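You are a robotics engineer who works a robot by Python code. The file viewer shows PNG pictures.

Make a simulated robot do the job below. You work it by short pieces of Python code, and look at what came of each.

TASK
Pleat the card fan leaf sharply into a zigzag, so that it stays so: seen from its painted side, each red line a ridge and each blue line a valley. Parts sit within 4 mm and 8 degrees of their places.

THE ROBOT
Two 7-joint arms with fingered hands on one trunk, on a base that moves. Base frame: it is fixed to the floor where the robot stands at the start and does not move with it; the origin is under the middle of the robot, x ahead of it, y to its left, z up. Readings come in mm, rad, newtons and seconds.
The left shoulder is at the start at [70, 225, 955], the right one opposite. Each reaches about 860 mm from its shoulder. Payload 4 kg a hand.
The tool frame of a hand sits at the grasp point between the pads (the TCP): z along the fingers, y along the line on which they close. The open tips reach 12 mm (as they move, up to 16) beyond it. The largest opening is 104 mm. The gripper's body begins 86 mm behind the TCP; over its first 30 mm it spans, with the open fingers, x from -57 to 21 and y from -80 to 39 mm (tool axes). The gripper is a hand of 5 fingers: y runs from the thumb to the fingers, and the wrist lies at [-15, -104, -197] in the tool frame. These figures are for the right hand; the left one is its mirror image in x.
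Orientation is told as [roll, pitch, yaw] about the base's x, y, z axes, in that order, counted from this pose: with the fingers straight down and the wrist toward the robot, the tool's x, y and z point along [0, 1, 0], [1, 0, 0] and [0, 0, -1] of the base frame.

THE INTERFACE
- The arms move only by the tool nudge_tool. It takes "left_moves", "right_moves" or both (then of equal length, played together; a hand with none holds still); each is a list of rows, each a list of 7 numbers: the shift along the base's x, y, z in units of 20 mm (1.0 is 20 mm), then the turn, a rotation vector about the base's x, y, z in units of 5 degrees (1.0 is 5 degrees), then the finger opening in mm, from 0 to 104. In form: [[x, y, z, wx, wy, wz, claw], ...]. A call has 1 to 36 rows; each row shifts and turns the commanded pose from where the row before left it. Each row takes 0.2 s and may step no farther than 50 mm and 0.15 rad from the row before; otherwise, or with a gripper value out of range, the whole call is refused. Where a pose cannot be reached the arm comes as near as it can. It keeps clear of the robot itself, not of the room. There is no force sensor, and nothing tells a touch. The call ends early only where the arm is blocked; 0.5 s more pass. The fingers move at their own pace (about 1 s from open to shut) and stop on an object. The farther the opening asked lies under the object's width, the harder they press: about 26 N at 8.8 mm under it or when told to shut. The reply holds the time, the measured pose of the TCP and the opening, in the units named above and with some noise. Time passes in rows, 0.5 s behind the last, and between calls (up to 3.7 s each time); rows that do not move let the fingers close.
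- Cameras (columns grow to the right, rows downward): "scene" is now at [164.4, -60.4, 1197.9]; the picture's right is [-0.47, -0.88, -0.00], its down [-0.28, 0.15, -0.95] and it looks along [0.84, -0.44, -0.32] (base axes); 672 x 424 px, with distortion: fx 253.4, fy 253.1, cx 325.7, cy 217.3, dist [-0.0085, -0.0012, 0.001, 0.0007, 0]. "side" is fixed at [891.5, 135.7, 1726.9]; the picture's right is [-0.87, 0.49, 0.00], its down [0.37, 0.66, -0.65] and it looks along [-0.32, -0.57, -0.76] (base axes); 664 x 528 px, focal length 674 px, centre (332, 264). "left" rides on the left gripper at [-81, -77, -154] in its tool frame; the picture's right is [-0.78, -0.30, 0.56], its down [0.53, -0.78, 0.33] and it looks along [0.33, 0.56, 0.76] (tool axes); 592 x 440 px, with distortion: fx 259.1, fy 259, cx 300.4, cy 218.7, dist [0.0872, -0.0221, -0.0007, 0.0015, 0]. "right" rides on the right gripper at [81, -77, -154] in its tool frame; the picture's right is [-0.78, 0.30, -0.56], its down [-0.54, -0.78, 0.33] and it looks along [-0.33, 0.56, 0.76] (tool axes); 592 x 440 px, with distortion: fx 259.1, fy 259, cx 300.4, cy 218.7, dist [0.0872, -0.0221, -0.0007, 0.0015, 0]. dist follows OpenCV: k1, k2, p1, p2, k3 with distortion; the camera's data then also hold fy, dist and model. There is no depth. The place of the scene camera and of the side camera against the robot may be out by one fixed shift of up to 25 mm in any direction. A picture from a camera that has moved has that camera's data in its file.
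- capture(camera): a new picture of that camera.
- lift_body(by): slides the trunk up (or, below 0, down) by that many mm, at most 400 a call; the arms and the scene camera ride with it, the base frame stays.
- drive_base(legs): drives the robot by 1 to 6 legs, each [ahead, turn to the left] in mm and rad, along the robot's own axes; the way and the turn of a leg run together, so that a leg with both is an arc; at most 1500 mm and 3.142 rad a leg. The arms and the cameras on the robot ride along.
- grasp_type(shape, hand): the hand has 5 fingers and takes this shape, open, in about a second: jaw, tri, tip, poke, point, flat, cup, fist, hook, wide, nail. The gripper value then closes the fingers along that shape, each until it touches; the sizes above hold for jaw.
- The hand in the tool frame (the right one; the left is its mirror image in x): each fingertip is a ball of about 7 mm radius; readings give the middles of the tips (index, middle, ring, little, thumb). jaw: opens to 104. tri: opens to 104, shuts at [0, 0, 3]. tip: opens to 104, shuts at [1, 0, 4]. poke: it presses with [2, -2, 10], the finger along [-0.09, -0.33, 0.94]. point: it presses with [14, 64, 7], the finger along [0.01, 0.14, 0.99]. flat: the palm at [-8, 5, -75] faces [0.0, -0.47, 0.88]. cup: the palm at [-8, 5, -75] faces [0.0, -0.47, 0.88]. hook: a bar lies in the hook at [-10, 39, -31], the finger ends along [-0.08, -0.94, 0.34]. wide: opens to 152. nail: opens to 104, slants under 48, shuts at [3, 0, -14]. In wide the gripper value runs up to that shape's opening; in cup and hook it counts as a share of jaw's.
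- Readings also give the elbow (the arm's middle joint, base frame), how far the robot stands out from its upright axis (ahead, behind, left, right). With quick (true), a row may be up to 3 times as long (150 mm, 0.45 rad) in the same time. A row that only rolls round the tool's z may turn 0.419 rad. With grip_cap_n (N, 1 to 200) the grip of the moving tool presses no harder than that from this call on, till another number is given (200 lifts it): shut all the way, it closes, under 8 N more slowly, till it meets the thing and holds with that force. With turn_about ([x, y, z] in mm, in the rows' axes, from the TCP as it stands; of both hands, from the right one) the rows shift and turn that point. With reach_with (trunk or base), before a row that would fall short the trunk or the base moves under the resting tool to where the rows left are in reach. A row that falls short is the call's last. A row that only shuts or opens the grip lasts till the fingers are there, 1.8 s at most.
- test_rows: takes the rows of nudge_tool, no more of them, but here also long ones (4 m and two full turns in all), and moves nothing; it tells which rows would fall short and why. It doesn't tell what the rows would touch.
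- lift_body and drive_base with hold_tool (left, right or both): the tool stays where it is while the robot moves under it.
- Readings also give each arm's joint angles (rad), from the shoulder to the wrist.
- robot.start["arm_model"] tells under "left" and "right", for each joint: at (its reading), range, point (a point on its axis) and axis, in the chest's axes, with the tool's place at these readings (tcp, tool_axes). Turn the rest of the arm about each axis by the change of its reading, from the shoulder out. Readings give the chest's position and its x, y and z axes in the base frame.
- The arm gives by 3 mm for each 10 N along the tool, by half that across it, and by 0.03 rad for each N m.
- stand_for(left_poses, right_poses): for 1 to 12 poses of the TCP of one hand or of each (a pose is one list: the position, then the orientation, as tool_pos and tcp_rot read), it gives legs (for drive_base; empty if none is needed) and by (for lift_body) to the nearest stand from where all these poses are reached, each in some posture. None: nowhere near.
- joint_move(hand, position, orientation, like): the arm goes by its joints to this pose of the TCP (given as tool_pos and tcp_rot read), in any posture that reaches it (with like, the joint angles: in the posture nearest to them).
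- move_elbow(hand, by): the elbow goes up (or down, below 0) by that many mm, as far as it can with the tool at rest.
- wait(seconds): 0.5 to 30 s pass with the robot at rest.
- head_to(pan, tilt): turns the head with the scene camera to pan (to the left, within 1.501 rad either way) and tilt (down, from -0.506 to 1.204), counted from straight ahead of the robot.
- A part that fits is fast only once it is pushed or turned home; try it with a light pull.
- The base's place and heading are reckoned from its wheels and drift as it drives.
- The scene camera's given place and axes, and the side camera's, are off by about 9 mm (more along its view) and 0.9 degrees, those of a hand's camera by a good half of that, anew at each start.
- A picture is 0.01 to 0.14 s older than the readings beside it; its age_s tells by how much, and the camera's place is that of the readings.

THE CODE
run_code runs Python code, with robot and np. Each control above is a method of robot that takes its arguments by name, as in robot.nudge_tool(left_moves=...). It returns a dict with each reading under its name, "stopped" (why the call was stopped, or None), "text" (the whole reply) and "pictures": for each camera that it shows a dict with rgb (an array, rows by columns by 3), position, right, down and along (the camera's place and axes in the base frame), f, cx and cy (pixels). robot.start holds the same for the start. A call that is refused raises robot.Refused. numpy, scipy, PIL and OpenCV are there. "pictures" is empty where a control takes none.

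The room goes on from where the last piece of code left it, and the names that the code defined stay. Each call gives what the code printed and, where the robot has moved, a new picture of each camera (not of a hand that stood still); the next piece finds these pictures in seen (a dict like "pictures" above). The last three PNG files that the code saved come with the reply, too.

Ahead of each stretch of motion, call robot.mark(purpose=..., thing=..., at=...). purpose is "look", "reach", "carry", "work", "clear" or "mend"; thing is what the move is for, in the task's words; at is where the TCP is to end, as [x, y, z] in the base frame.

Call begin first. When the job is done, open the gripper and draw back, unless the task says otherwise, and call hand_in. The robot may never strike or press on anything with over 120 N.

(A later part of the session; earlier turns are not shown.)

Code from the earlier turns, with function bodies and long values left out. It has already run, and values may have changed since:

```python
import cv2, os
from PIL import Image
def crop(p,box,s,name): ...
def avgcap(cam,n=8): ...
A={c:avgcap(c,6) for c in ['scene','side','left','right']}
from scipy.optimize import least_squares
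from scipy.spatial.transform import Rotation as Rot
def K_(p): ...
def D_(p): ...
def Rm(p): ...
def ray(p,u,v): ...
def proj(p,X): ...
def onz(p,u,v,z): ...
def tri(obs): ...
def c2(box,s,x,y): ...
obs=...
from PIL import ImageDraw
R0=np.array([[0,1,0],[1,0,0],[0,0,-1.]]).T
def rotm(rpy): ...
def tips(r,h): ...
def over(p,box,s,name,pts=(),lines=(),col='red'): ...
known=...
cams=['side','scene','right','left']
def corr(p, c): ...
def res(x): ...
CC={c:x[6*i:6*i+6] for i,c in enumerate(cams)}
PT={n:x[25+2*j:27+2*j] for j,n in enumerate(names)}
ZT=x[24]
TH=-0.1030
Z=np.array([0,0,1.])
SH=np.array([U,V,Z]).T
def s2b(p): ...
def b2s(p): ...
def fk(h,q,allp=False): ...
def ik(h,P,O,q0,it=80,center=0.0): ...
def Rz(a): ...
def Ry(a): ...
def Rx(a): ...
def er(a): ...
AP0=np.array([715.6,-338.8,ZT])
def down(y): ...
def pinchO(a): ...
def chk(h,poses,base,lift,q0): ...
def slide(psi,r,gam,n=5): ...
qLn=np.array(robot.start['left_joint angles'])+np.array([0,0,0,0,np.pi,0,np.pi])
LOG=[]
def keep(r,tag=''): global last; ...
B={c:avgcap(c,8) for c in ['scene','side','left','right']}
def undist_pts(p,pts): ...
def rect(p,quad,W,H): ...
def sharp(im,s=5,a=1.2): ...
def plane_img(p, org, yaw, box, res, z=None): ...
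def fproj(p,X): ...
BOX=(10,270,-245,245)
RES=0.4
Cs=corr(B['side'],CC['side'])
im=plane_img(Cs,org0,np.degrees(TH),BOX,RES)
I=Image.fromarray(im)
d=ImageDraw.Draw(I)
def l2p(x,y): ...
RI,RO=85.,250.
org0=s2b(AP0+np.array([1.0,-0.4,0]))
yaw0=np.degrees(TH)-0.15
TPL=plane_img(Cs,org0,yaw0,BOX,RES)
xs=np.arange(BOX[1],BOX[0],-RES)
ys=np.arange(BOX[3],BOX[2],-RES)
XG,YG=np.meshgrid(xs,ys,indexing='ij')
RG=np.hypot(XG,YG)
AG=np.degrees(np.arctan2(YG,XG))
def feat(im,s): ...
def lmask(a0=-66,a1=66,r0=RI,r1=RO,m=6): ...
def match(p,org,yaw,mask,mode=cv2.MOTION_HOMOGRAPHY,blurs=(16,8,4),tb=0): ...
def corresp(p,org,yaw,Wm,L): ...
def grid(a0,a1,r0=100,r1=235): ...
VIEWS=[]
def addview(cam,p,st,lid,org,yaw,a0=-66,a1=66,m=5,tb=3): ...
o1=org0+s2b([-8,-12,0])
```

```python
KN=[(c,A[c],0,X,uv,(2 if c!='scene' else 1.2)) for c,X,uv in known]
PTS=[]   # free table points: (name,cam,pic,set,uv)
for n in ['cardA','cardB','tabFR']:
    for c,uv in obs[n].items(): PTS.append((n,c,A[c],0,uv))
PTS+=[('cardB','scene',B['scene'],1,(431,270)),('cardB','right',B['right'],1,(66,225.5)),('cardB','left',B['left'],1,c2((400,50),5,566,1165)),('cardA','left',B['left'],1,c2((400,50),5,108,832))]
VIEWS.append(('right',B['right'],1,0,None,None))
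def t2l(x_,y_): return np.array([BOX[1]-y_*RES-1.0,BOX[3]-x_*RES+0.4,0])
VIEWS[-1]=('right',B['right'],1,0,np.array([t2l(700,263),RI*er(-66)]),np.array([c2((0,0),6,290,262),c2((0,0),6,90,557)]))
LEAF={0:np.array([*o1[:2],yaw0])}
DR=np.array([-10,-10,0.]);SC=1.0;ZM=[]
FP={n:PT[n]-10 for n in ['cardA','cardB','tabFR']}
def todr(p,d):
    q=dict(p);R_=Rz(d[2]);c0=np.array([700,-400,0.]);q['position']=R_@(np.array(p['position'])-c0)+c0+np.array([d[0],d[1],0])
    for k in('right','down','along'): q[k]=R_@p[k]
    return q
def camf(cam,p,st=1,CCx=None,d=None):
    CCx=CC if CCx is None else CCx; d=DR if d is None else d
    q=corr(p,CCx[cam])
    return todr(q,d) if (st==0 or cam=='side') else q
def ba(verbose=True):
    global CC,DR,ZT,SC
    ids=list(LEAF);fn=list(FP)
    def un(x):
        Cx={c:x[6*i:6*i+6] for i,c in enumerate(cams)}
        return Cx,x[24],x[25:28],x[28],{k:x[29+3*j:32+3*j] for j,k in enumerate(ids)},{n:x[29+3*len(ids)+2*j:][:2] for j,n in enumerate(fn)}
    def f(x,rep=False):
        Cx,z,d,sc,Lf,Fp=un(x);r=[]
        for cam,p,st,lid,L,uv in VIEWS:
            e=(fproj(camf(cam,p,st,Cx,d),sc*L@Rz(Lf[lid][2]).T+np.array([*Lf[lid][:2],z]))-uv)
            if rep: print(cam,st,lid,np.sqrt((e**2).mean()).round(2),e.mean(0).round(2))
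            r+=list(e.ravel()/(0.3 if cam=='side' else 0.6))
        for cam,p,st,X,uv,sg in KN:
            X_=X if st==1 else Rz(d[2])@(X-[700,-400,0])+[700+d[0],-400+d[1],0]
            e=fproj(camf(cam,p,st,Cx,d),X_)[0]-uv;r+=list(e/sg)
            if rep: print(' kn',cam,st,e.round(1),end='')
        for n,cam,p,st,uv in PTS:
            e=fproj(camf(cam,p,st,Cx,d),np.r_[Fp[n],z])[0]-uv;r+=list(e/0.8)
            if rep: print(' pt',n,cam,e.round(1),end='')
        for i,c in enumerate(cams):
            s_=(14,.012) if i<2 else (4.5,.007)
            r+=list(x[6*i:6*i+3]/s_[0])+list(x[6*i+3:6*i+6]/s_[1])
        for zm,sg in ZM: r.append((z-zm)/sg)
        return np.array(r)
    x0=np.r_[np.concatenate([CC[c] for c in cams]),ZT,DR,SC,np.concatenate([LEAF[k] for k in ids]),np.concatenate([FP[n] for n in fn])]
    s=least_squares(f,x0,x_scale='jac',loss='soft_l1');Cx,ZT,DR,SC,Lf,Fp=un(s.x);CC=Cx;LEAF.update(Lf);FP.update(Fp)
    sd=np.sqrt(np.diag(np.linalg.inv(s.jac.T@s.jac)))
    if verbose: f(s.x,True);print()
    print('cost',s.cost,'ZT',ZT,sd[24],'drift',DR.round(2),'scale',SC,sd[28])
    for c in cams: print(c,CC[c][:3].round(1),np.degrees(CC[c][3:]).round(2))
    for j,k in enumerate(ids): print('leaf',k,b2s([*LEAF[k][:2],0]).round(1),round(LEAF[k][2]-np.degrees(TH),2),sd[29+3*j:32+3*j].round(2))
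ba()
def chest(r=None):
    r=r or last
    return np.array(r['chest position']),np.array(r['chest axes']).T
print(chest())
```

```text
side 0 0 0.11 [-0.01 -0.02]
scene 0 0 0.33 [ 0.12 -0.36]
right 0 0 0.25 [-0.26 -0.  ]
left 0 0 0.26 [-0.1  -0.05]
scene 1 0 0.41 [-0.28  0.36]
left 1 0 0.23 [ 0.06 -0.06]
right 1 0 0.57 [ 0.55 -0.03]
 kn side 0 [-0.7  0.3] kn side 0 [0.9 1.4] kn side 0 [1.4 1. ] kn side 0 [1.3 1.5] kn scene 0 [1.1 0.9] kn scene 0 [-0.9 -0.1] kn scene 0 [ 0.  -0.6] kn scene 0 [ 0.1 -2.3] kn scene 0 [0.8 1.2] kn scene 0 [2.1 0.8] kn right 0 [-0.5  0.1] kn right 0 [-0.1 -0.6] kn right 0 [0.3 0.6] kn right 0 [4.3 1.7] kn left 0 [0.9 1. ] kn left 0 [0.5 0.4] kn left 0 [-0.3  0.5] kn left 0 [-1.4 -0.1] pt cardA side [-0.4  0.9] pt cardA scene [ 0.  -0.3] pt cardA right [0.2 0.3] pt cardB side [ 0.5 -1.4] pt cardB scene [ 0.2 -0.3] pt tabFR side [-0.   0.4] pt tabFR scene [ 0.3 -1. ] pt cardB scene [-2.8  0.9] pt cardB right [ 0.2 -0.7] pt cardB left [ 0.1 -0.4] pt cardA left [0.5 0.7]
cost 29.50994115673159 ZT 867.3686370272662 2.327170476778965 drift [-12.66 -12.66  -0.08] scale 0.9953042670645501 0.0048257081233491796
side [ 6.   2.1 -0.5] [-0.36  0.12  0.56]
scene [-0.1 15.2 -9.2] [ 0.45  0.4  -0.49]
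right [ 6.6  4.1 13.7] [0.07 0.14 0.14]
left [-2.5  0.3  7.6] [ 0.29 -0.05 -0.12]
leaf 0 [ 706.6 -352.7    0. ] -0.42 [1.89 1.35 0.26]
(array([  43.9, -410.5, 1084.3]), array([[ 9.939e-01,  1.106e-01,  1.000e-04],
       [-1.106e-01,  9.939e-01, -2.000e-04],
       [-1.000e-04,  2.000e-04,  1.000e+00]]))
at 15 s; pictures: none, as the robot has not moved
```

```python
def apex(k): return b2s([*LEAF[k][:2],ZT]),LEAF[k][2]-np.degrees(TH)
def pose(h,r=None):
    r=r or last
    return b2s(r[h+'_tool_pos']),SH.T@rotm(r[h+'_tcp_rot'])
def rpy(Os): return Rot.from_matrix(SH@Os@R0.T).as_euler('xyz').tolist()
def iks(h,P,O,q0,center=0.15):
    cp,cR=chest();return ik(h,cR.T@(s2b(P)-cp),cR.T@SH@O,q0,80,center)
def fks(h,q):
    cp,cR=chest();p,o,pts,_=fk(h,q,True)
    return b2s(cR@p+cp),SH.T@cR@o,b2s(pts@cR.T+cp)
def jpath(h,q1,n=9):
    q0=np.array(last[h+'_joint angles'])
    for t in np.linspace(0,1,n):
        p,o,pts=fks(h,q0+(q1-q0)*t);cam=p+o@np.array([81 if h=='right' else -81,-77,-154])
        print(round(t,2),'tcp',p.round(0),'wrist',pts[5].round(0),'elb',pts[3].round(0),'cam',cam.round(0),'z',o[:,2].round(2))
AP0,Y0=apex(0);EDGE=538-11
AP1=np.array([EDGE+205,-200,ZT]);ROT=204-(Y0+360-36)-0  # placeholder
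ROT=168-(300+Y0)
print(AP0,Y0,ROT,b2s(last['chest position']))
PSI,RC,GAM=30,150,30
def slidep(t): return AP0+(AP1-AP0)*t+RC*er(Y0+PSI+ROT*t),down(GAM+ROT*t)
q=qLn
for t in np.linspace(0,1,5):
    P_,O_=slidep(t);q,ep,eo,m=iks('left',P_+Z*10,O_,q);print(P_.round(0),q.round(2),round(ep,1),round(m,2),np.linalg.norm(fks('left',q)[2][5]-fks('left',q)[2][1]).round(0))
P_,O_=slidep(0);q1=iks('left',P_+Z*70,O_,qLn)[0];print(q1.round(2));jpath('left',q1)
```

```text
[ 706.56678918 -352.73945554  867.36863703] -0.4240138767734045 -131.57598612322658 [  85.87411716 -403.81071804 1084.3       ]
[ 837. -279.  867.] [ 1.53  0.19 -1.51  0.86  0.89 -1.36  1.26] 0.0 0.59 598.0
[ 863. -323.  867.] [ 1.46  0.13 -1.3   0.71  0.98 -1.09  0.57] 0.0 0.54 614.0
[ 840. -365.  867.] [ 1.42  0.12 -1.15  0.67  1.25 -1.06 -0.14] 0.0 0.52 617.0
[ 779. -378.  867.] [ 1.37  0.19 -1.07  0.8   1.51 -1.24 -0.71] 0.0 0.59 605.0
[ 701. -347.  867.] [ 1.36  0.33 -1.15  0.98  1.8  -1.49 -1.15] 0.0 0.52 583.0
[ 1.64  0.18 -1.53  0.85  0.98 -1.42  1.22]
0.0 tcp [ 575. -477. 1313.] wrist [ 471. -461. 1510.] elb [ 374. -228. 1330.] cam [ 498. -558. 1467.] z [ 0.  0. -1.]
0.12 tcp [ 589. -576. 1313.] wrist [ 520. -445. 1480.] elb [ 398. -217. 1308.] cam [ 552. -548. 1497.] z [-0.18 -0.6  -0.78]
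0.25 tcp [ 607. -633. 1365.] wrist [ 567. -428. 1445.] elb [ 419. -207. 1285.] cam [ 630. -499. 1498.] z [-0.26 -0.95 -0.15]
0.38 tcp [ 667. -625. 1429.] wrist [ 609. -411. 1403.] elb [ 438. -196. 1259.] cam [ 708. -440. 1438.] z [ 0.01 -0.86  0.51]
0.5 tcp [ 769. -559. 1443.] wrist [ 647. -393. 1357.] elb [ 454. -185. 1231.] cam [ 752. -405. 1333.] z [ 0.53 -0.41  0.74]
0.62 tcp [ 872. -466. 1375.] wrist [ 679. -375. 1306.] elb [ 467. -174. 1201.] cam [ 755. -407. 1236.] z [0.93 0.07 0.36]
0.75 tcp [ 928. -378. 1237.] wrist [ 706. -356. 1252.] elb [ 476. -163. 1171.] cam [ 752. -424. 1181.] z [ 0.9   0.31 -0.32]
0.88 tcp [ 914. -315. 1076.] wrist [ 726. -337. 1194.] elb [ 482. -152. 1139.] cam [ 774. -422. 1147.] z [ 0.49  0.24 -0.84]
1.0 tcp [ 837. -279.  937.] wrist [ 739. -318. 1135.] elb [ 485. -141. 1107.] cam [ 811. -387. 1091.] z [-0. -0. -1.]
at 15 s; pictures: none, as the robot has not moved
```

```python
P_,O_=slidep(0);P_=P_+Z*70
robot.mark(purpose="reach",thing="fan leaf",at=s2b(P_).round(0).tolist())
try:
    r=keep(robot.joint_move(hand='left',position=s2b(P_).tolist(),orientation=rpy(O_),like=q1.tolist()))
    print(r['text'])
except robot.Refused as e: print('REF',e)
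```

```text
time_s: 21.1
left_tool_pos: [805.1, -363.8, 936.7]
left_tcp_rot: [0.0, -0.002, 0.421]
left_grip_width: 103.5
left_shape: jaw
left_fingertips: [[-5.8, 57.8, 2.8], [12.3, 59.6, 4.4], [29.0, 60.4, -0.4], [42.9, 57.1, -18.3], [0.4, -59.2, 1.6]]
left_joint angles: [1.63, 0.185, -1.497, 0.85, 0.956, -1.433, 1.211]
left_elbow: [470.5, -189.0, 1104.9]
right_tool_pos: [422.4, -891.0, 1301.4]
right_tcp_rot: [0.0, 0.002, -0.109]
right_grip_width: 103.7
right_shape: jaw
right_fingertips: [[6.6, 57.6, 3.3], [-10.8, 58.8, 4.1], [-27.9, 58.9, 0.7], [-42.9, 57.6, -19.1], [-0.9, -59.5, 1.6]]
right_joint angles: [2.449, 1.042, -1.342, 1.281, 1.562, -2.016, 0.25]
right_elbow: [170.1, -927.3, 1225.5]
trunk travel left (down, up): [-579.0, 361.0]
robot x, y, heading: [45.0, -411.7, -0.107]
stands out: [815.0, 270.0, 336.0, 568.0]
chest position: [43.5, -411.3, 1081.8]
chest axes: [[0.9939, -0.1106, -0.0003], [0.1106, 0.9939, 0.0002], [0.0002, -0.0003, 1.0]]
head pan, tilt: [-0.002, 0.679]
at 21 s; pictures: scene, left, side
```

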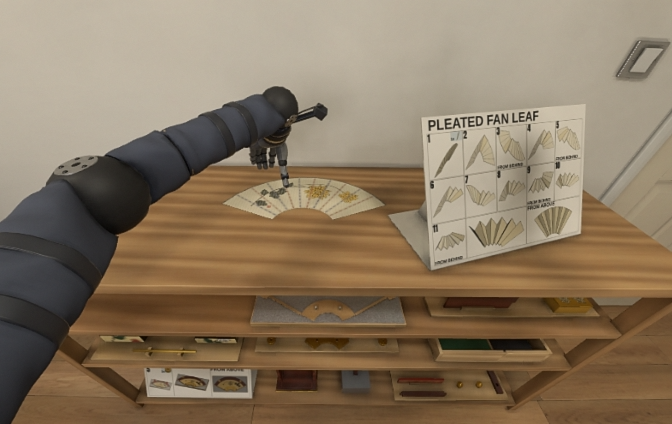

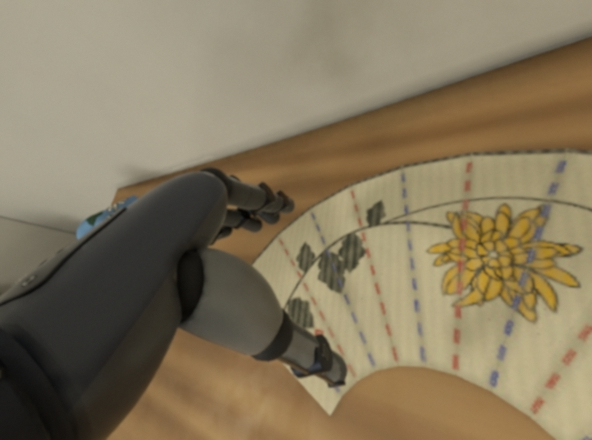

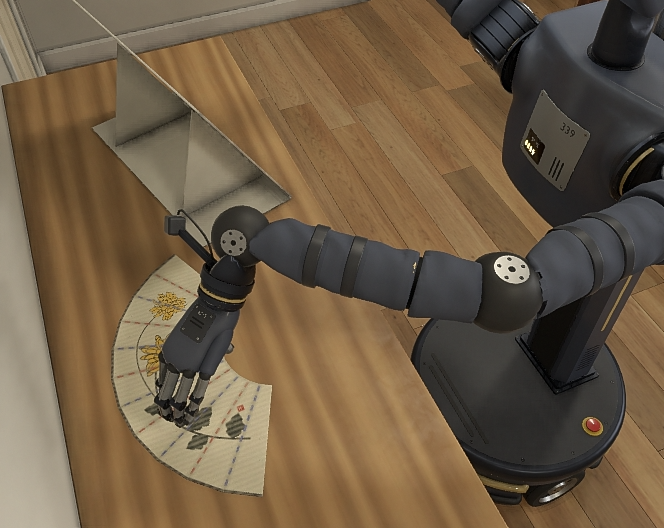

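```python
D={c:avgcap(c,4) for c in ['scene','side','left']}
def leaforg(k): return np.array([*LEAF[k][:2],ZT]),LEAF[k][2]
addview('left',D['left'],1,0,*leaforg(0),-14,36,m=4,tb=0)
TL=tips(last,'left')
over(camf('side',D['side']),(140,320,260,440),8,'a.png',TL)
over(camf('scene',D['scene']),(235,130,315,200),10,'b.png',TL)
ba(False)
```

```text
left 1 0.959 [[-9.2, 1.7], [-9.6, 6.8], [-6.1, 1.9], [-4.4, 5.0], [-4.2, 1.6], [-1.8, 3.7]]
cost 35.22489134899021 ZT 865.712393693159 1.5992781192775547 drift [-15.26 -11.18   0.06] scale 0.996399665423427 0.0033360493739578675
side [ 6.9  2.7 -1.7] [-0.4   0.02  0.3 ]
scene [  3.   14.6 -10.5] [ 0.27  0.01 -0.66]
right [ 7.3  4.8 14. ] [ 0.23 -0.02 -0.04]
left [-1.1 -2.1  5.2] [-0.16 -0.32 -0.2 ]
leaf 0 [ 705.  -350.6    0. ] 0.01 [0.75 0.99 0.18]
at 21 s; pictures: a.png, b.png
```

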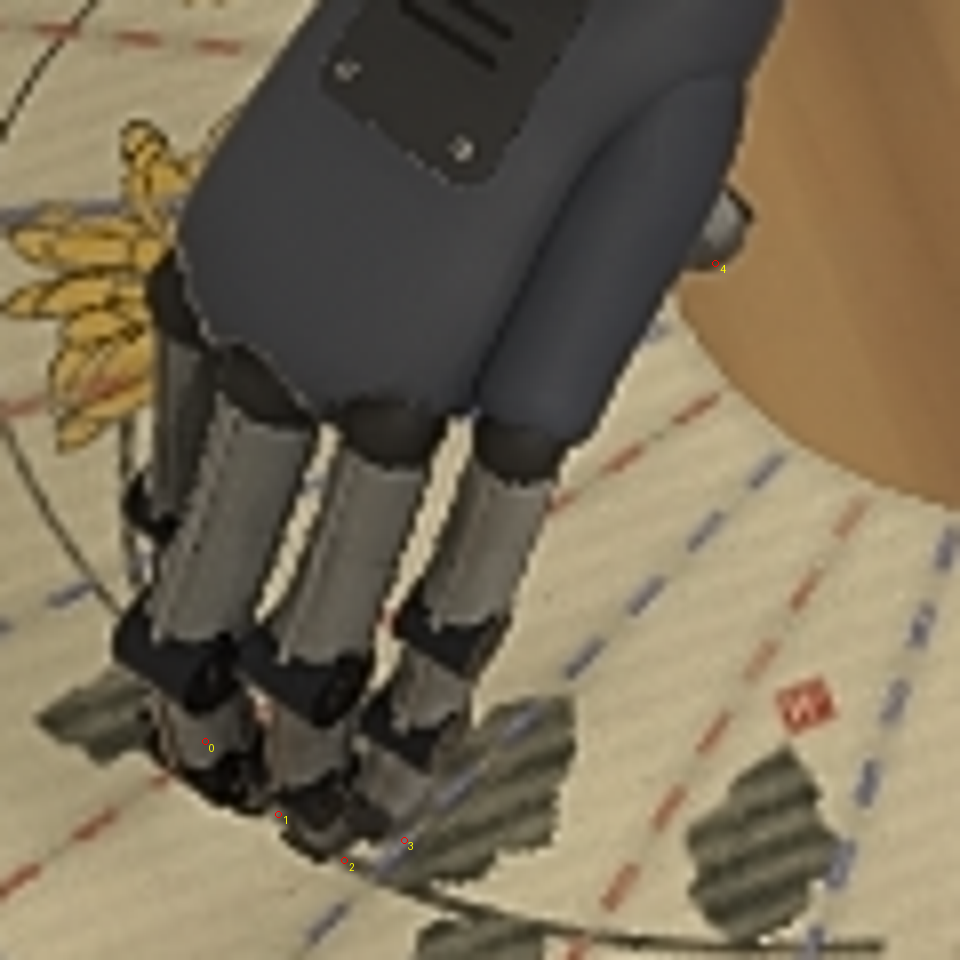

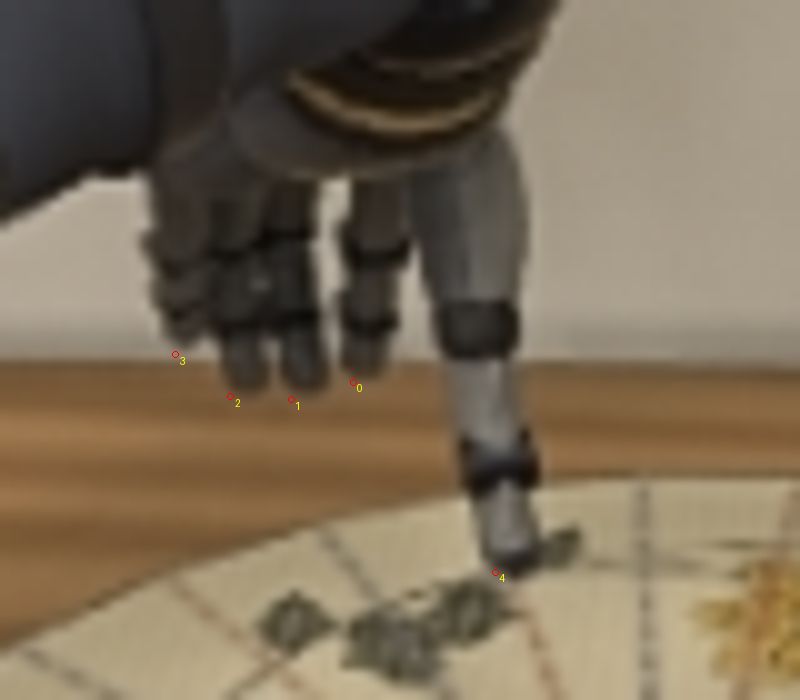

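```python
for i,uv in enumerate([(365,358),(305,370),(245,372),(185,327),(513,550)]): KN.append(('scene',D['scene'],1,TL[i],c2((235,130),10,*uv),0.6))
for i,uv in [(4,(712,235)),(2,(325,822)),(3,(385,795))]: KN.append(('side',D['side'],1,TL[i],c2((140,320),8,*uv),1.2))
VIEWS.pop();addview('left',D['left'],1,0,*leaforg(0),-14,36,m=4,tb=0)
ba(True)
print(D['scene']['position'],B['scene']['position'],D['scene']['along'],B['scene']['along'])
Image.fromarray(plane_img(camf('left',D['left']),*leaforg(0),BOX,RES)//2+TPL//2).save('a.png')
```

```text
left 1 0.959 [[0.0, 0.7], [-0.7, 1.1], [0.2, 0.6], [0.1, 0.9], [0.3, 0.5], [0.5, 0.7]]
side 0 0 0.06 [ 0.   -0.02]
scene 0 0 0.71 [ 0.26 -0.93]
right 0 0 0.24 [-0.29  0.03]
left 0 0 0.23 [-0.12 -0.  ]
scene 1 0 0.51 [-0.59  0.29]
left 1 0 0.14 [ 0.11 -0.01]
right 1 0 0.66 [ 0.58 -0.09]
left 1 0 0.16 [ 0.07 -0.05]
 kn side 0 [1.3 0.1] kn side 0 [3.  0.6] kn side 0 [0.4 0.1] kn side 0 [0.4 0.5] kn scene 0 [1.8 0.2] kn scene 0 [-0.2 -0.8] kn scene 0 [ 0.7 -1.4] kn scene 0 [-0.1 -1.8] kn scene 0 [2.1 0.6] kn scene 0 [3.7 1.1] kn right 0 [-0.3 -0.4] kn right 0 [ 0.1 -0.9] kn right 0 [0.7 0.4] kn right 0 [2.6 2.4] kn left 0 [-0.2  1.2] kn left 0 [-0.6  0.4] kn left 0 [-1.3  0.5] kn left 0 [-3.8  0.7] kn scene 1 [0.1 0.3] kn scene 1 [-0.1  0.8] kn scene 1 [-0.1  0.3] kn scene 1 [0.3 0.6] kn scene 1 [-0.7  0.4] kn side 1 [-1.8 -0.1] kn side 1 [-0.3  0.1] kn side 1 [-0.5  1. ] pt cardA side [-0.4  0.8] pt cardA scene [ 0.2 -0.6] pt cardA right [0.1 0.2] pt cardB side [ 0.6 -1.3] pt cardB scene [0.3 0.1] pt tabFR side [-0.1  0.4] pt tabFR scene [ 0.3 -0.5] pt cardB scene [-3.4  2.2] pt cardB right [ 0.5 -0.7] pt cardB left [-0.1 -0.3] pt cardA left [0.4 0.7]
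cost 43.10350656369225 ZT 862.0618364884408 1.026031958464112 drift [-16.13  -9.82  -0.02] scale 1.000603415085602 0.0029595098566151073
side [ 4.7  2.8 -4.7] [-0.47  0.1   0.09]
scene [ 2.7 11.  -9.9] [-0.28 -0.04 -0.86]
right [ 7.4  4.7 15.1] [ 0.16 -0.1  -0.15]
left [-0.9 -1.8  7.6] [-0.24 -0.24 -0.21]
leaf 0 [ 704.8 -349.6    0. ] 0.05 [0.62 0.8  0.16]
[ 208.4 -429.2 1281. ] [ 208.3 -429.2 1283.3] [ 0.7731 -0.0869 -0.6283] [ 0.7732 -0.087  -0.6282]
at 21 s; pictures: a.png
```

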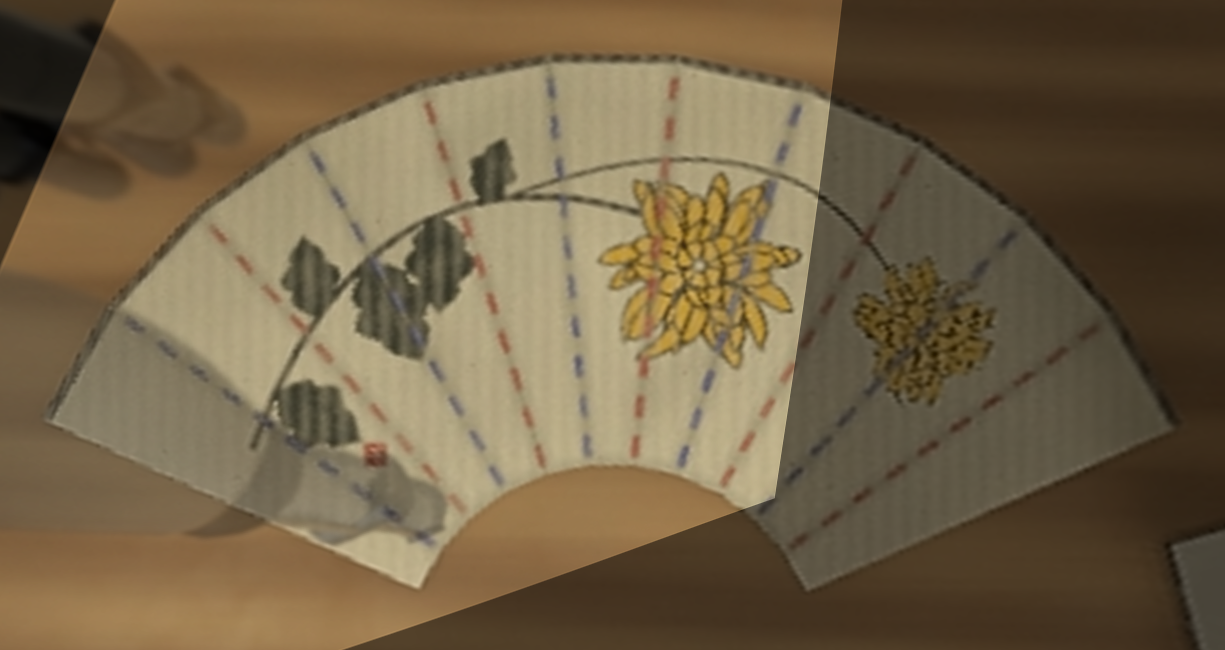

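```python
CMD={'left':[P_.copy(),O_.copy(),104.],'right':[*pose('right'),104.]}
def mkrows(h,way,start=None):
    P,O,g=start or CMD[h];rows=[]
    for P2,O2,g2 in way:
        rows.append([*(s2b(P2-P)/20),*(np.degrees(s2b(Rot.from_matrix(O2@O.T).as_rotvec()))/5),float(g2)]);P,O=P2,O2
    return [[float(a) for a in r_] for r_ in rows]
def show(h,r=None):
    r=r or last;P,O=pose(h,r);Pc,Oc,g=CMD[h]
    print(h,'P',P.round(1),'lag',(P-Pc).round(1),'rot',np.degrees(Rot.from_matrix(O@Oc.T).as_rotvec()).round(1),'w',r[h+'_grip_width'],'q',r[h+'_joint angles'])
    print('   tips',r[h+'_fingertips'])
def go(L=None,R=None,quiet=False,**kw):
    a={}
    if L is not None and R is not None:
        n=max(len(L),len(R));L=list(L)+[L[-1]]*(n-len(L));R=list(R)+[R[-1]]*(n-len(R))
    if L is not None:a['left_moves']=mkrows('left',L)
    if R is not None:a['right_moves']=mkrows('right',R)
    r=keep(robot.nudge_tool(**a,**kw))
    for h,w in(('left',L),('right',R)):
        if w is not None:
            CMD[h]=[np.array(w[-1][0],float),np.array(w[-1][1]),w[-1][2]]
            if not quiet: show(h)
    extra=[l for l in r['text'].split('\n') if l.split(':')[0] not in robot.start]
    if extra: print(extra)
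    return r
def test(L=None,R=None):
    a={}
    if L is not None:a['left_moves']=mkrows('left',L)
    if R is not None:a['right_moves']=mkrows('right',R)
    print(robot.test_rows(**a)['text'])
def lin(a,b,n,ease=True):
    out=[];rv=Rot.from_matrix(b[1]@a[1].T).as_rotvec()
    for i in range(1,n+1):
        t=i/n
        if ease and n>2: t=0.5*t+0.5*(3*t*t-2*t**3)
        out.append((a[0]+(b[0]-a[0])*t,Rot.from_rotvec(rv*t).as_matrix()@a[1],a[2]+(b[2]-a[2])*t))
    return out
def stips(h,r=None): return b2s(tips(r or last,h))
Cs=camf('side',D['side'])
print('edge',[b2s(onz(Cs,*uv,ZT)).round(1) for uv in [c2((0,0),3,663,108),c2((0,0),3,1050,750),(451,432),(516,527)]])
AP0,Y0=apex(0);ROT=168-(300+Y0)
P_,O_=slidep(0)
robot.mark(purpose="reach",thing="fan leaf",at=s2b(P_+Z*11).round(0).tolist())
r=go(L=lin(CMD['left'],(P_+Z*22,O_,80),4))
print(stips('left').round(1))
```

```text
edge [array([  529.8, -1197.5,   862.1]), array([ 526.4, -466.3,  862.1]), array([ 535.7, -103. ,  862.1]), array([525. ,  43. , 862.1])]
left P [ 834.5 -274.2  884. ] lag [-0.1  0.2 -0.1] rot [ 0.1 -0.1  0. ] w 79.8 q [1.543, 0.215, -1.51, 0.902, 0.901, -1.381, 1.269]
   tips [[-6.3, 43.2, 4.6], [11.8, 47.9, 4.6], [26.8, 48.0, 0.0], [42.8, 49.0, -15.3], [0.3, -39.6, 4.5]]
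["left joints allow a turn about the tool's z of: [1.571, -0.524]"]
[[ 875.1 -258.1  879.5]
 [ 870.1 -240.1  879.5]
 [ 862.7 -227.   884.1]
 [ 855.5 -212.7  899.4]
 [ 800.1 -293.8  879.4]]
at 22 s; pictures: scene, left, side
```

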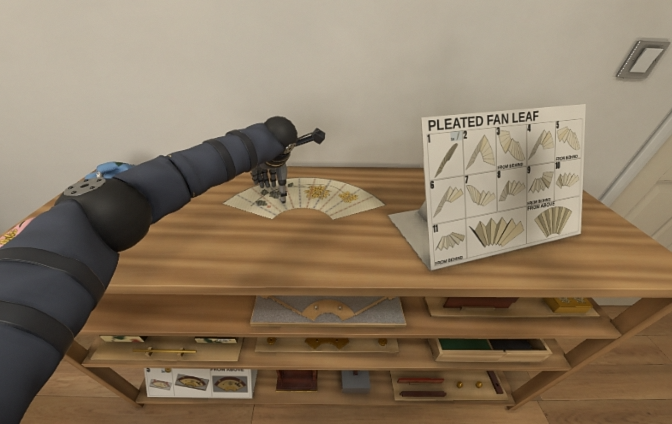

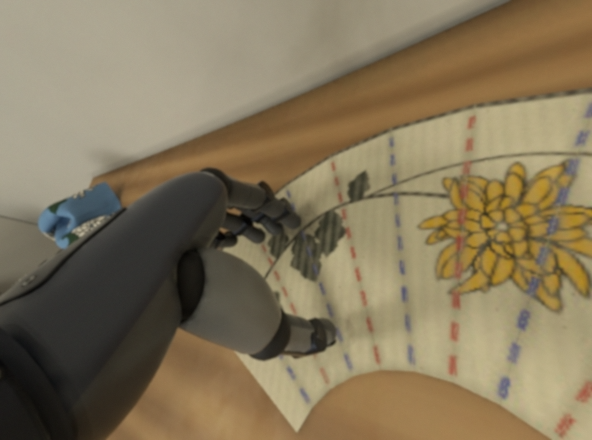

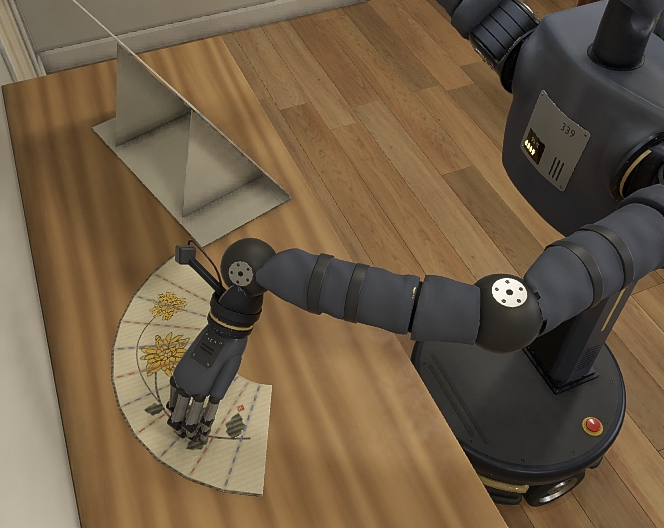

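```python
for dz in [14,11.5,9.5]:
    r=go(L=lin(CMD['left'],(P_+Z*dz,O_,80),2 if dz==14 else 1))
    print(dz,stips('left')[:,2].round(1))
    if pose('left')[0][2]-CMD['left'][0][2]>1.2: break
```

```text
left P [ 834.4 -274.9  876.4] lag [-0.3 -0.4  0.3] rot [ 0.1 -0.1  0. ] w 80.7 q [1.531, 0.211, -1.511, 0.895, 0.894, -1.37, 1.274]
   tips [[-5.7, 46.4, 4.3], [11.2, 46.9, 4.1], [26.8, 48.0, 0.0], [41.4, 47.9, -13.4], [-0.1, -47.4, 3.2]]
["left joints allow a turn about the tool's z of: [1.571, -0.524]"]
14 [872.2 872.4 876.5 889.9 873.1]
left P [ 834.7 -273.7  874.3] lag [0.  0.7 0.7] rot [ 0.1 -0.1  0. ] w 80.7 q [1.527, 0.211, -1.511, 0.895, 0.89, -1.367, 1.274]
   tips [[-5.7, 46.4, 4.3], [11.2, 46.9, 4.1], [26.8, 48.0, 0.0], [43.0, 47.6, -14.9], [-0.1, -47.4, 3.2]]
["left joints allow a turn about the tool's z of: [1.571, -0.524]"]
11.5 [870.1 870.3 874.4 889.3 871. ]
left P [ 833.7 -275.3  873. ] lag [-0.9 -0.9  1.4] rot [ 0.1 -0.2 -0.1] w 80.7 q [1.524, 0.213, -1.513, 0.901, 0.887, -1.367, 1.279]
   tips [[-5.7, 46.4, 4.3], [11.2, 46.9, 4.1], [26.8, 48.0, 0.0], [42.7, 48.7, -15.1], [-0.1, -47.4, 3.2]]
["left joints allow a turn about the tool's z of: [1.571, -0.524]"]
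9.5 [868.9 869.1 873.2 888.3 869.6]
at 25 s; pictures: scene, left, side
```

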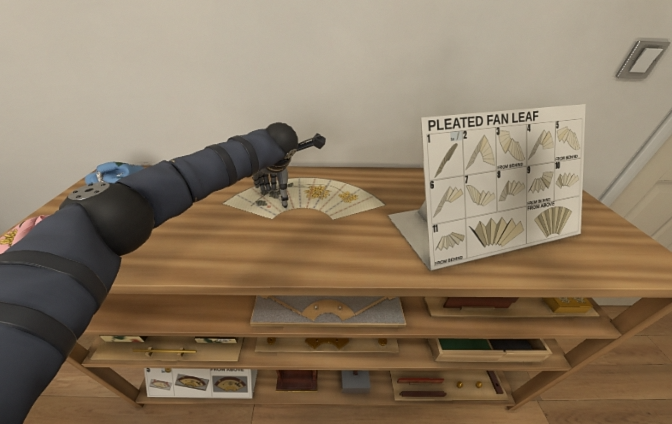

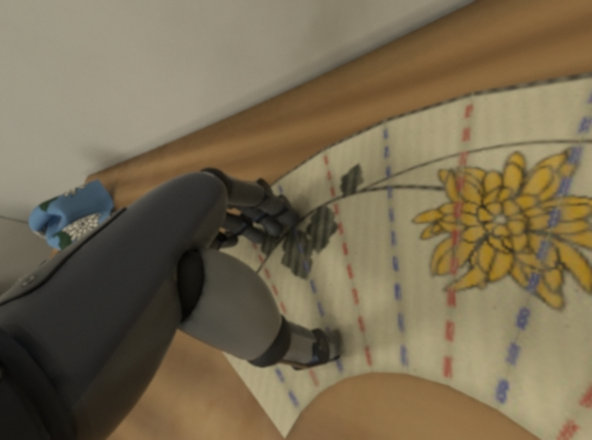

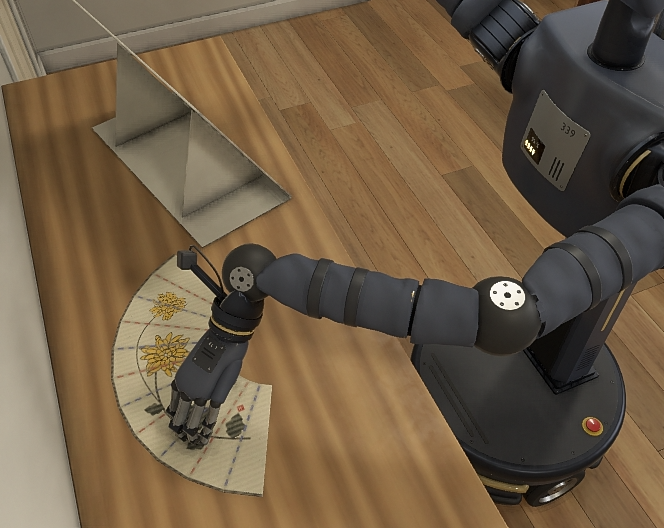

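```python
tilt=Ry(-0.8)
def slide2(t,dz):
    tr=1-(1-t)**2.2; ro=0.35*t+0.65*(3*t*t-2*t**3); tu=3*t*t-2*t**3
    ap=AP0+(AP1-AP0)*np.array([tu,tr,0])
    return ap+RC*er(Y0+PSI+ROT*ro)+Z*dz,Rz(GAM+ROT*ro)@tilt@R0,80,ap,Y0+ROT*ro
EDGE=526.;AP1=np.array([EDGE+205,-200,ZT])
robot.mark(purpose="carry",thing="fan leaf",at=s2b(slide2(1,8)[0]).round(0).tolist())
r=go(L=[slide2(0,7.8)[:3]]);print(stips('left')[:,2].round(1))
way=[slide2(t,7.8) for t in np.linspace(0,1,33)[1:]]
for w in way[:14:2]: print(w[3].round(0),(w[3]+250*er(w[4]-66)).round(0),(w[3]+250*er(w[4]-54)).round(0))
test(L=[w[:3] for w in way])
```

```text
left P [ 834.1 -274.9  872.8] lag [-0.6 -0.4  2.9] rot [-0.3 -0.   0. ] w 80.6 q [1.522, 0.218, -1.515, 0.909, 0.88, -1.361, 1.29]
   tips [[-5.7, 46.4, 4.3], [11.2, 46.9, 4.1], [26.8, 48.0, 0.0], [43.4, 47.8, -15.4], [-0.1, -47.4, 3.2]]
["left joints allow a turn about the tool's z of: [1.571, -0.524]"]
[869.1 869.2 873.2 888.6 869. ]
[ 705. -339.  862.] [ 800. -571.  862.] [ 846. -546.  862.]
[ 705. -320.  862.] [ 781. -559.  862.] [ 829. -538.  862.]
[ 707. -303.  862.] [ 755. -548.  862.] [ 805. -533.  862.]
[ 708. -287.  862.] [ 723. -536.  862.] [ 774. -528.  862.]
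[ 710. -272.  862.] [ 686. -521.  862.] [ 738. -521.  862.]
[ 712. -259.  862.] [ 646. -500.  862.] [ 698. -509.  862.]
[ 714. -248.  862.] [ 606. -473.  862.] [ 655. -490.  862.]
every row is in reach
left fingertips at the last pose, as now bent (base frame): [[640.0, -460.0, 867.0], [657.0, -465.0, 867.0], [672.0, -471.0, 871.0], [687.0, -477.0, 886.0], [675.0, -371.0, 866.0]]
at 25 s; pictures: scene, side
```

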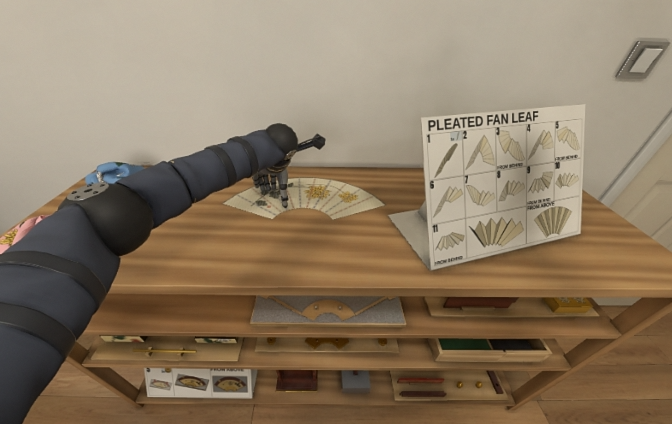

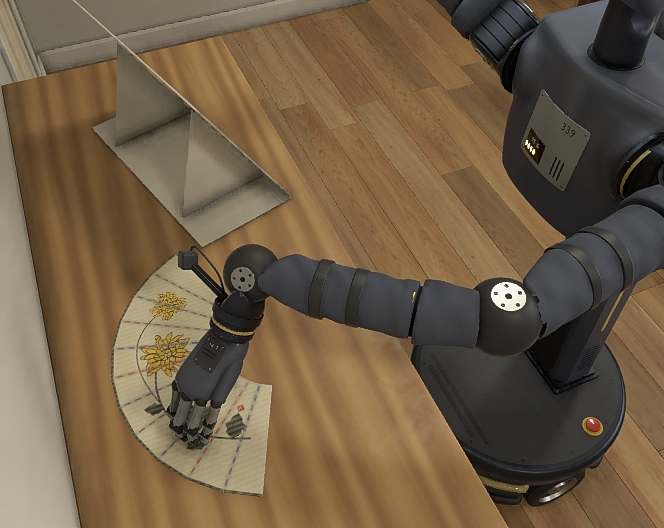

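```python
ZM.append((862.0,0.7))
r=go(L=[w[:3] for w in way[:9]])
def leaflines(ap,yaw,ks=range(12),z=0):
    Ls=[[s2b(ap+RI*er(yaw+66-12*k)+Z*z),s2b(ap+RO*er(yaw+66-12*k)+Z*z)] for k in ks]
    return Ls+[[l[1] for l in Ls],[l[0] for l in Ls]]
w=way[8]
over(camf('side',r['pictures']['side']),(60,220,420,528),3,'a.png',lines=leaflines(w[3],w[4]))
```

```text
left P [ 858.9 -271.1  872. ] lag [-0.9 -0.1  2.1] rot [-0.2  0.2 -0.1] w 79.3 q [1.492, 0.283, -1.44, 0.841, 1.059, -1.058, 0.663]
   tips [[-5.7, 46.4, 4.3], [10.4, 48.5, 3.1], [26.8, 48.0, 0.0], [42.6, 48.4, -14.8], [1.5, -48.3, 3.0]]
["left joints allow a turn about the tool's z of: [0.698, -0.698]"]
Traceback (most recent call last):
  File "code23", line 8, in <module>
    over(camf('side',r['pictures']['side']),(60,220,420,528),3,'a.png',lines=leaflines(w[3],w[4]))
                     ~~~~~~~~~~~~~^^^^^^^^
KeyError: 'side'
at 27 s; pictures: scene, left, side
```

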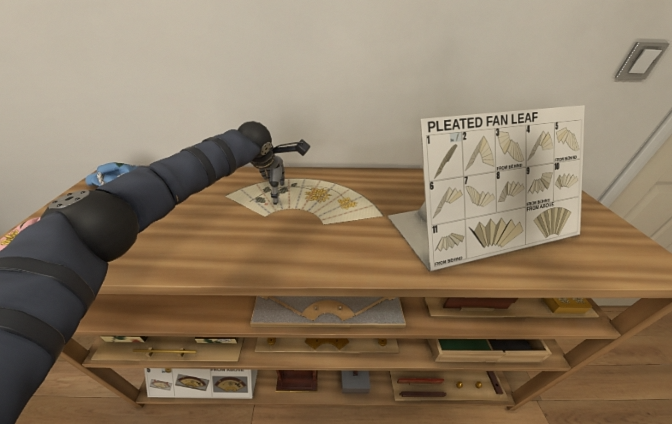

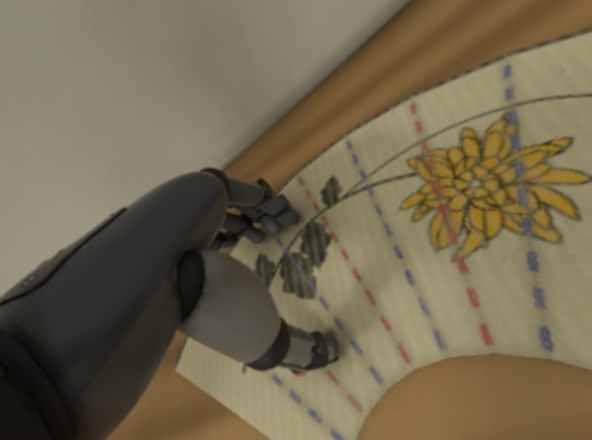

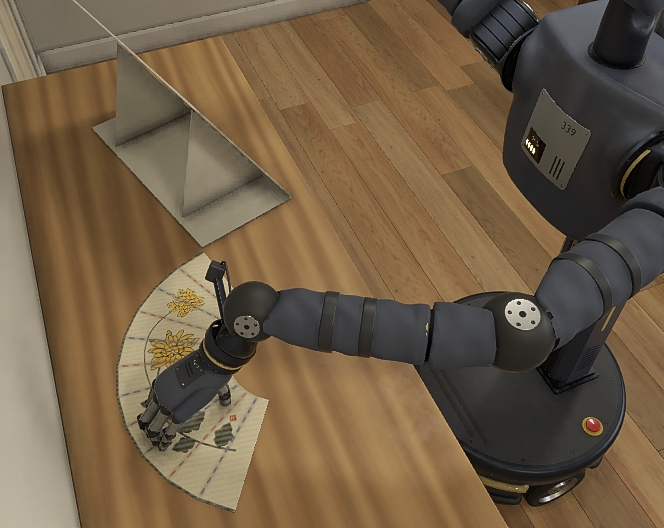

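```python
def cap(c): return robot.capture(camera=c)['pictures'][c]
TPLf=cv2.GaussianBlur(TPL.astype(np.float32),(0,0),1.5)
def findleaf(p,ap,yaw,a0=-66,a1=66,r0=RI,r1=RO,search=(20,20,14),z=0,ret=False):
    # robust direct fit of the flat part a0..a1 ; p is a corrected camera
    M=lmask(a0,a1,r0,r1,m=0)>0
    Mo=(lmask(a0,a1,r0,r1,m=5)>0)&~(lmask(m=1)>0)
    sub=np.zeros_like(M);sub[::6,::6]=True
    idx=(M|Mo)&sub;L=np.c_[XG[idx],YG[idx],np.zeros(idx.sum())]
    img=p['rgb'].astype(np.float32)
    def samp(im,x):
        uv=fproj(p,s2b(L@Rz(x[2]).T+np.array([x[0],x[1],ZT+z]))).astype(np.float32)
        return cv2.remap(im,uv[None,:,0],uv[None,:,1],cv2.INTER_LINEAR)[0]
    x=np.array([ap[0],ap[1],yaw],float)
    pxmm=np.linalg.norm(np.diff(fproj(p,s2b([ap+160*er(yaw+(a0+a1)/2),ap+160*er(yaw+(a0+a1)/2)+[.7,.7,0]])),axis=0))
    for k,bl in enumerate([4,2,0.8]):
        im=cv2.GaussianBlur(img,(0,0),max(bl*pxmm,0.3));T_=cv2.GaussianBlur(TPL.astype(np.float32),(0,0),bl/RES)[idx]
        if k==0:
            g=np.median(samp(im,x)[M[idx]],0)/np.median(T_[M[idx]],0);g=np.clip(g,0.8,1.2)
            best=None
            for du in np.arange(-search[0],search[0]+.1,5):
                for dv in np.arange(-search[1],search[1]+.1,5):
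                    for da in np.arange(-search[2],search[2]+.1,2):
                        e=np.minimum(np.abs(samp(im,x+[du,dv,da])-T_*g).sum(1),60).mean()
                        if best is None or e<best[0]: best=(e,x+[du,dv,da])
            x=best[1]
        def f(y): return (samp(im,y[:3])-T_*y[3:6]).ravel()
        def jac(y):
            J=[]
            for i,h_ in enumerate([.5,.5,.2,.01,.01,.01]):
                d=np.zeros(6);d[i]=h_;J.append((f(y+d)-f(y-d))/2/h_)
            return np.array(J).T
        s=least_squares(f,np.r_[x,g],jac=jac,loss='cauchy',f_scale=8,max_nfev=30,x_scale='jac');x=s.x[:3];g=s.x[3:]
    inl=(np.abs(s.fun.reshape(-1,3)).max(1)<20).mean()
    print('leaf',x.round(2),'inl',round(inl,2))
    return np.array([x[0],x[1],ZT]),x[2]
ps=camf('side',cap('side'));pl=camf('left',cap('left'))
ap,yw=findleaf(ps,np.array([712,-315,ZT]),-14)
findleaf(pl,ap,yw,-10,40,search=(5,5,2))
print('planned',w[3],w[4])
over(ps,(60,220,420,528),3,'a.png',lines=leaflines(ap,yw))
def inleaf(X,ap,yw):
    d=(np.atleast_2d(X)-ap)@Rz(yw);return np.c_[np.hypot(d[:,0],d[:,1]),np.degrees(np.arctan2(d[:,1],d[:,0])),d[:,2]]
print(inleaf(stips('left'),ap,yw).round(1));print(inleaf(stips('left',LOG[-2][1]),AP0,Y0).round(1))
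```

```text
leaf [ 703.29 -321.13  -10.77] inl 0.63
leaf [ 702.98 -321.54  -10.82] inl 0.75
planned [ 709.87434233 -272.32813453  862.06183649] -29.49872484960355
[[207.   23.2   6.1]
 [212.9  27.3   7.3]
 [217.6  31.5  10.3]
 [223.8  35.3  25.1]
 [118.9  36.2   6.5]]
[[195.8  28.3   7. ]
 [196.5  33.2   7.1]
 [199.1  37.7  11.2]
 [201.6  42.4  26.5]
 [101.9  29.9   7. ]]
at 27 s; pictures: a.png
```

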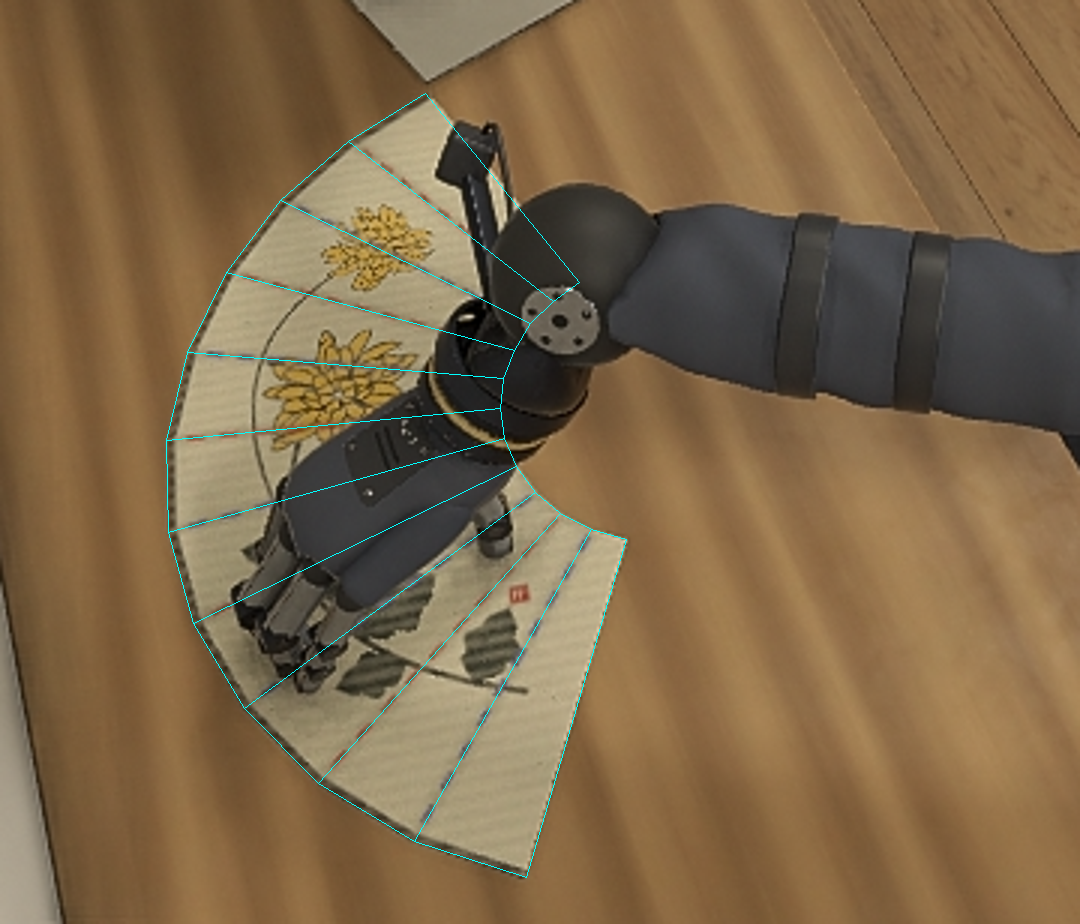

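```python
c=CMD['left']
r=go(L=lin(c,(c[0]+np.array([-15,60,0]),c[1],80),6))
ps=camf('side',cap('side'));pl=camf('left',cap('left'))
ap2,yw2=findleaf(ps,ap+np.array([-8,35,0]),yw,search=(15,35,8))
findleaf(pl,ap2,yw2,-10,40,search=(5,5,2))
print(ap2-ap,yw2-yw);print(inleaf(stips('left'),ap2,yw2).round(1))
```

```text
left P [ 843.9 -212.1  872.8] lag [-1.  -1.   2.9] rot [-0.1 -0.1 -0.3] w 77.8 q [1.496, 0.461, -1.464, 1.007, 1.094, -1.044, 0.651]
   tips [[-5.7, 46.4, 4.3], [11.6, 47.1, 3.9], [26.8, 48.0, 0.0], [42.6, 48.4, -14.8], [1.5, -48.3, 3.0]]
["left joints allow a turn about the tool's z of: [0.873, -1.047]"]
leaf [ 687.19 -262.95  -11.72] inl 0.62
leaf [ 688.03 -262.66  -11.74] inl 0.8
[-16.09828091  58.17987184   0.        ] -0.9470423736278892
[[208.1  24.3   7.1]
 [213.2  28.8   7.5]
 [218.9  32.5  11.4]
 [225.2  36.3  26.2]
 [120.4  37.5   7. ]]
at 29 s; pictures: scene, left, side
```

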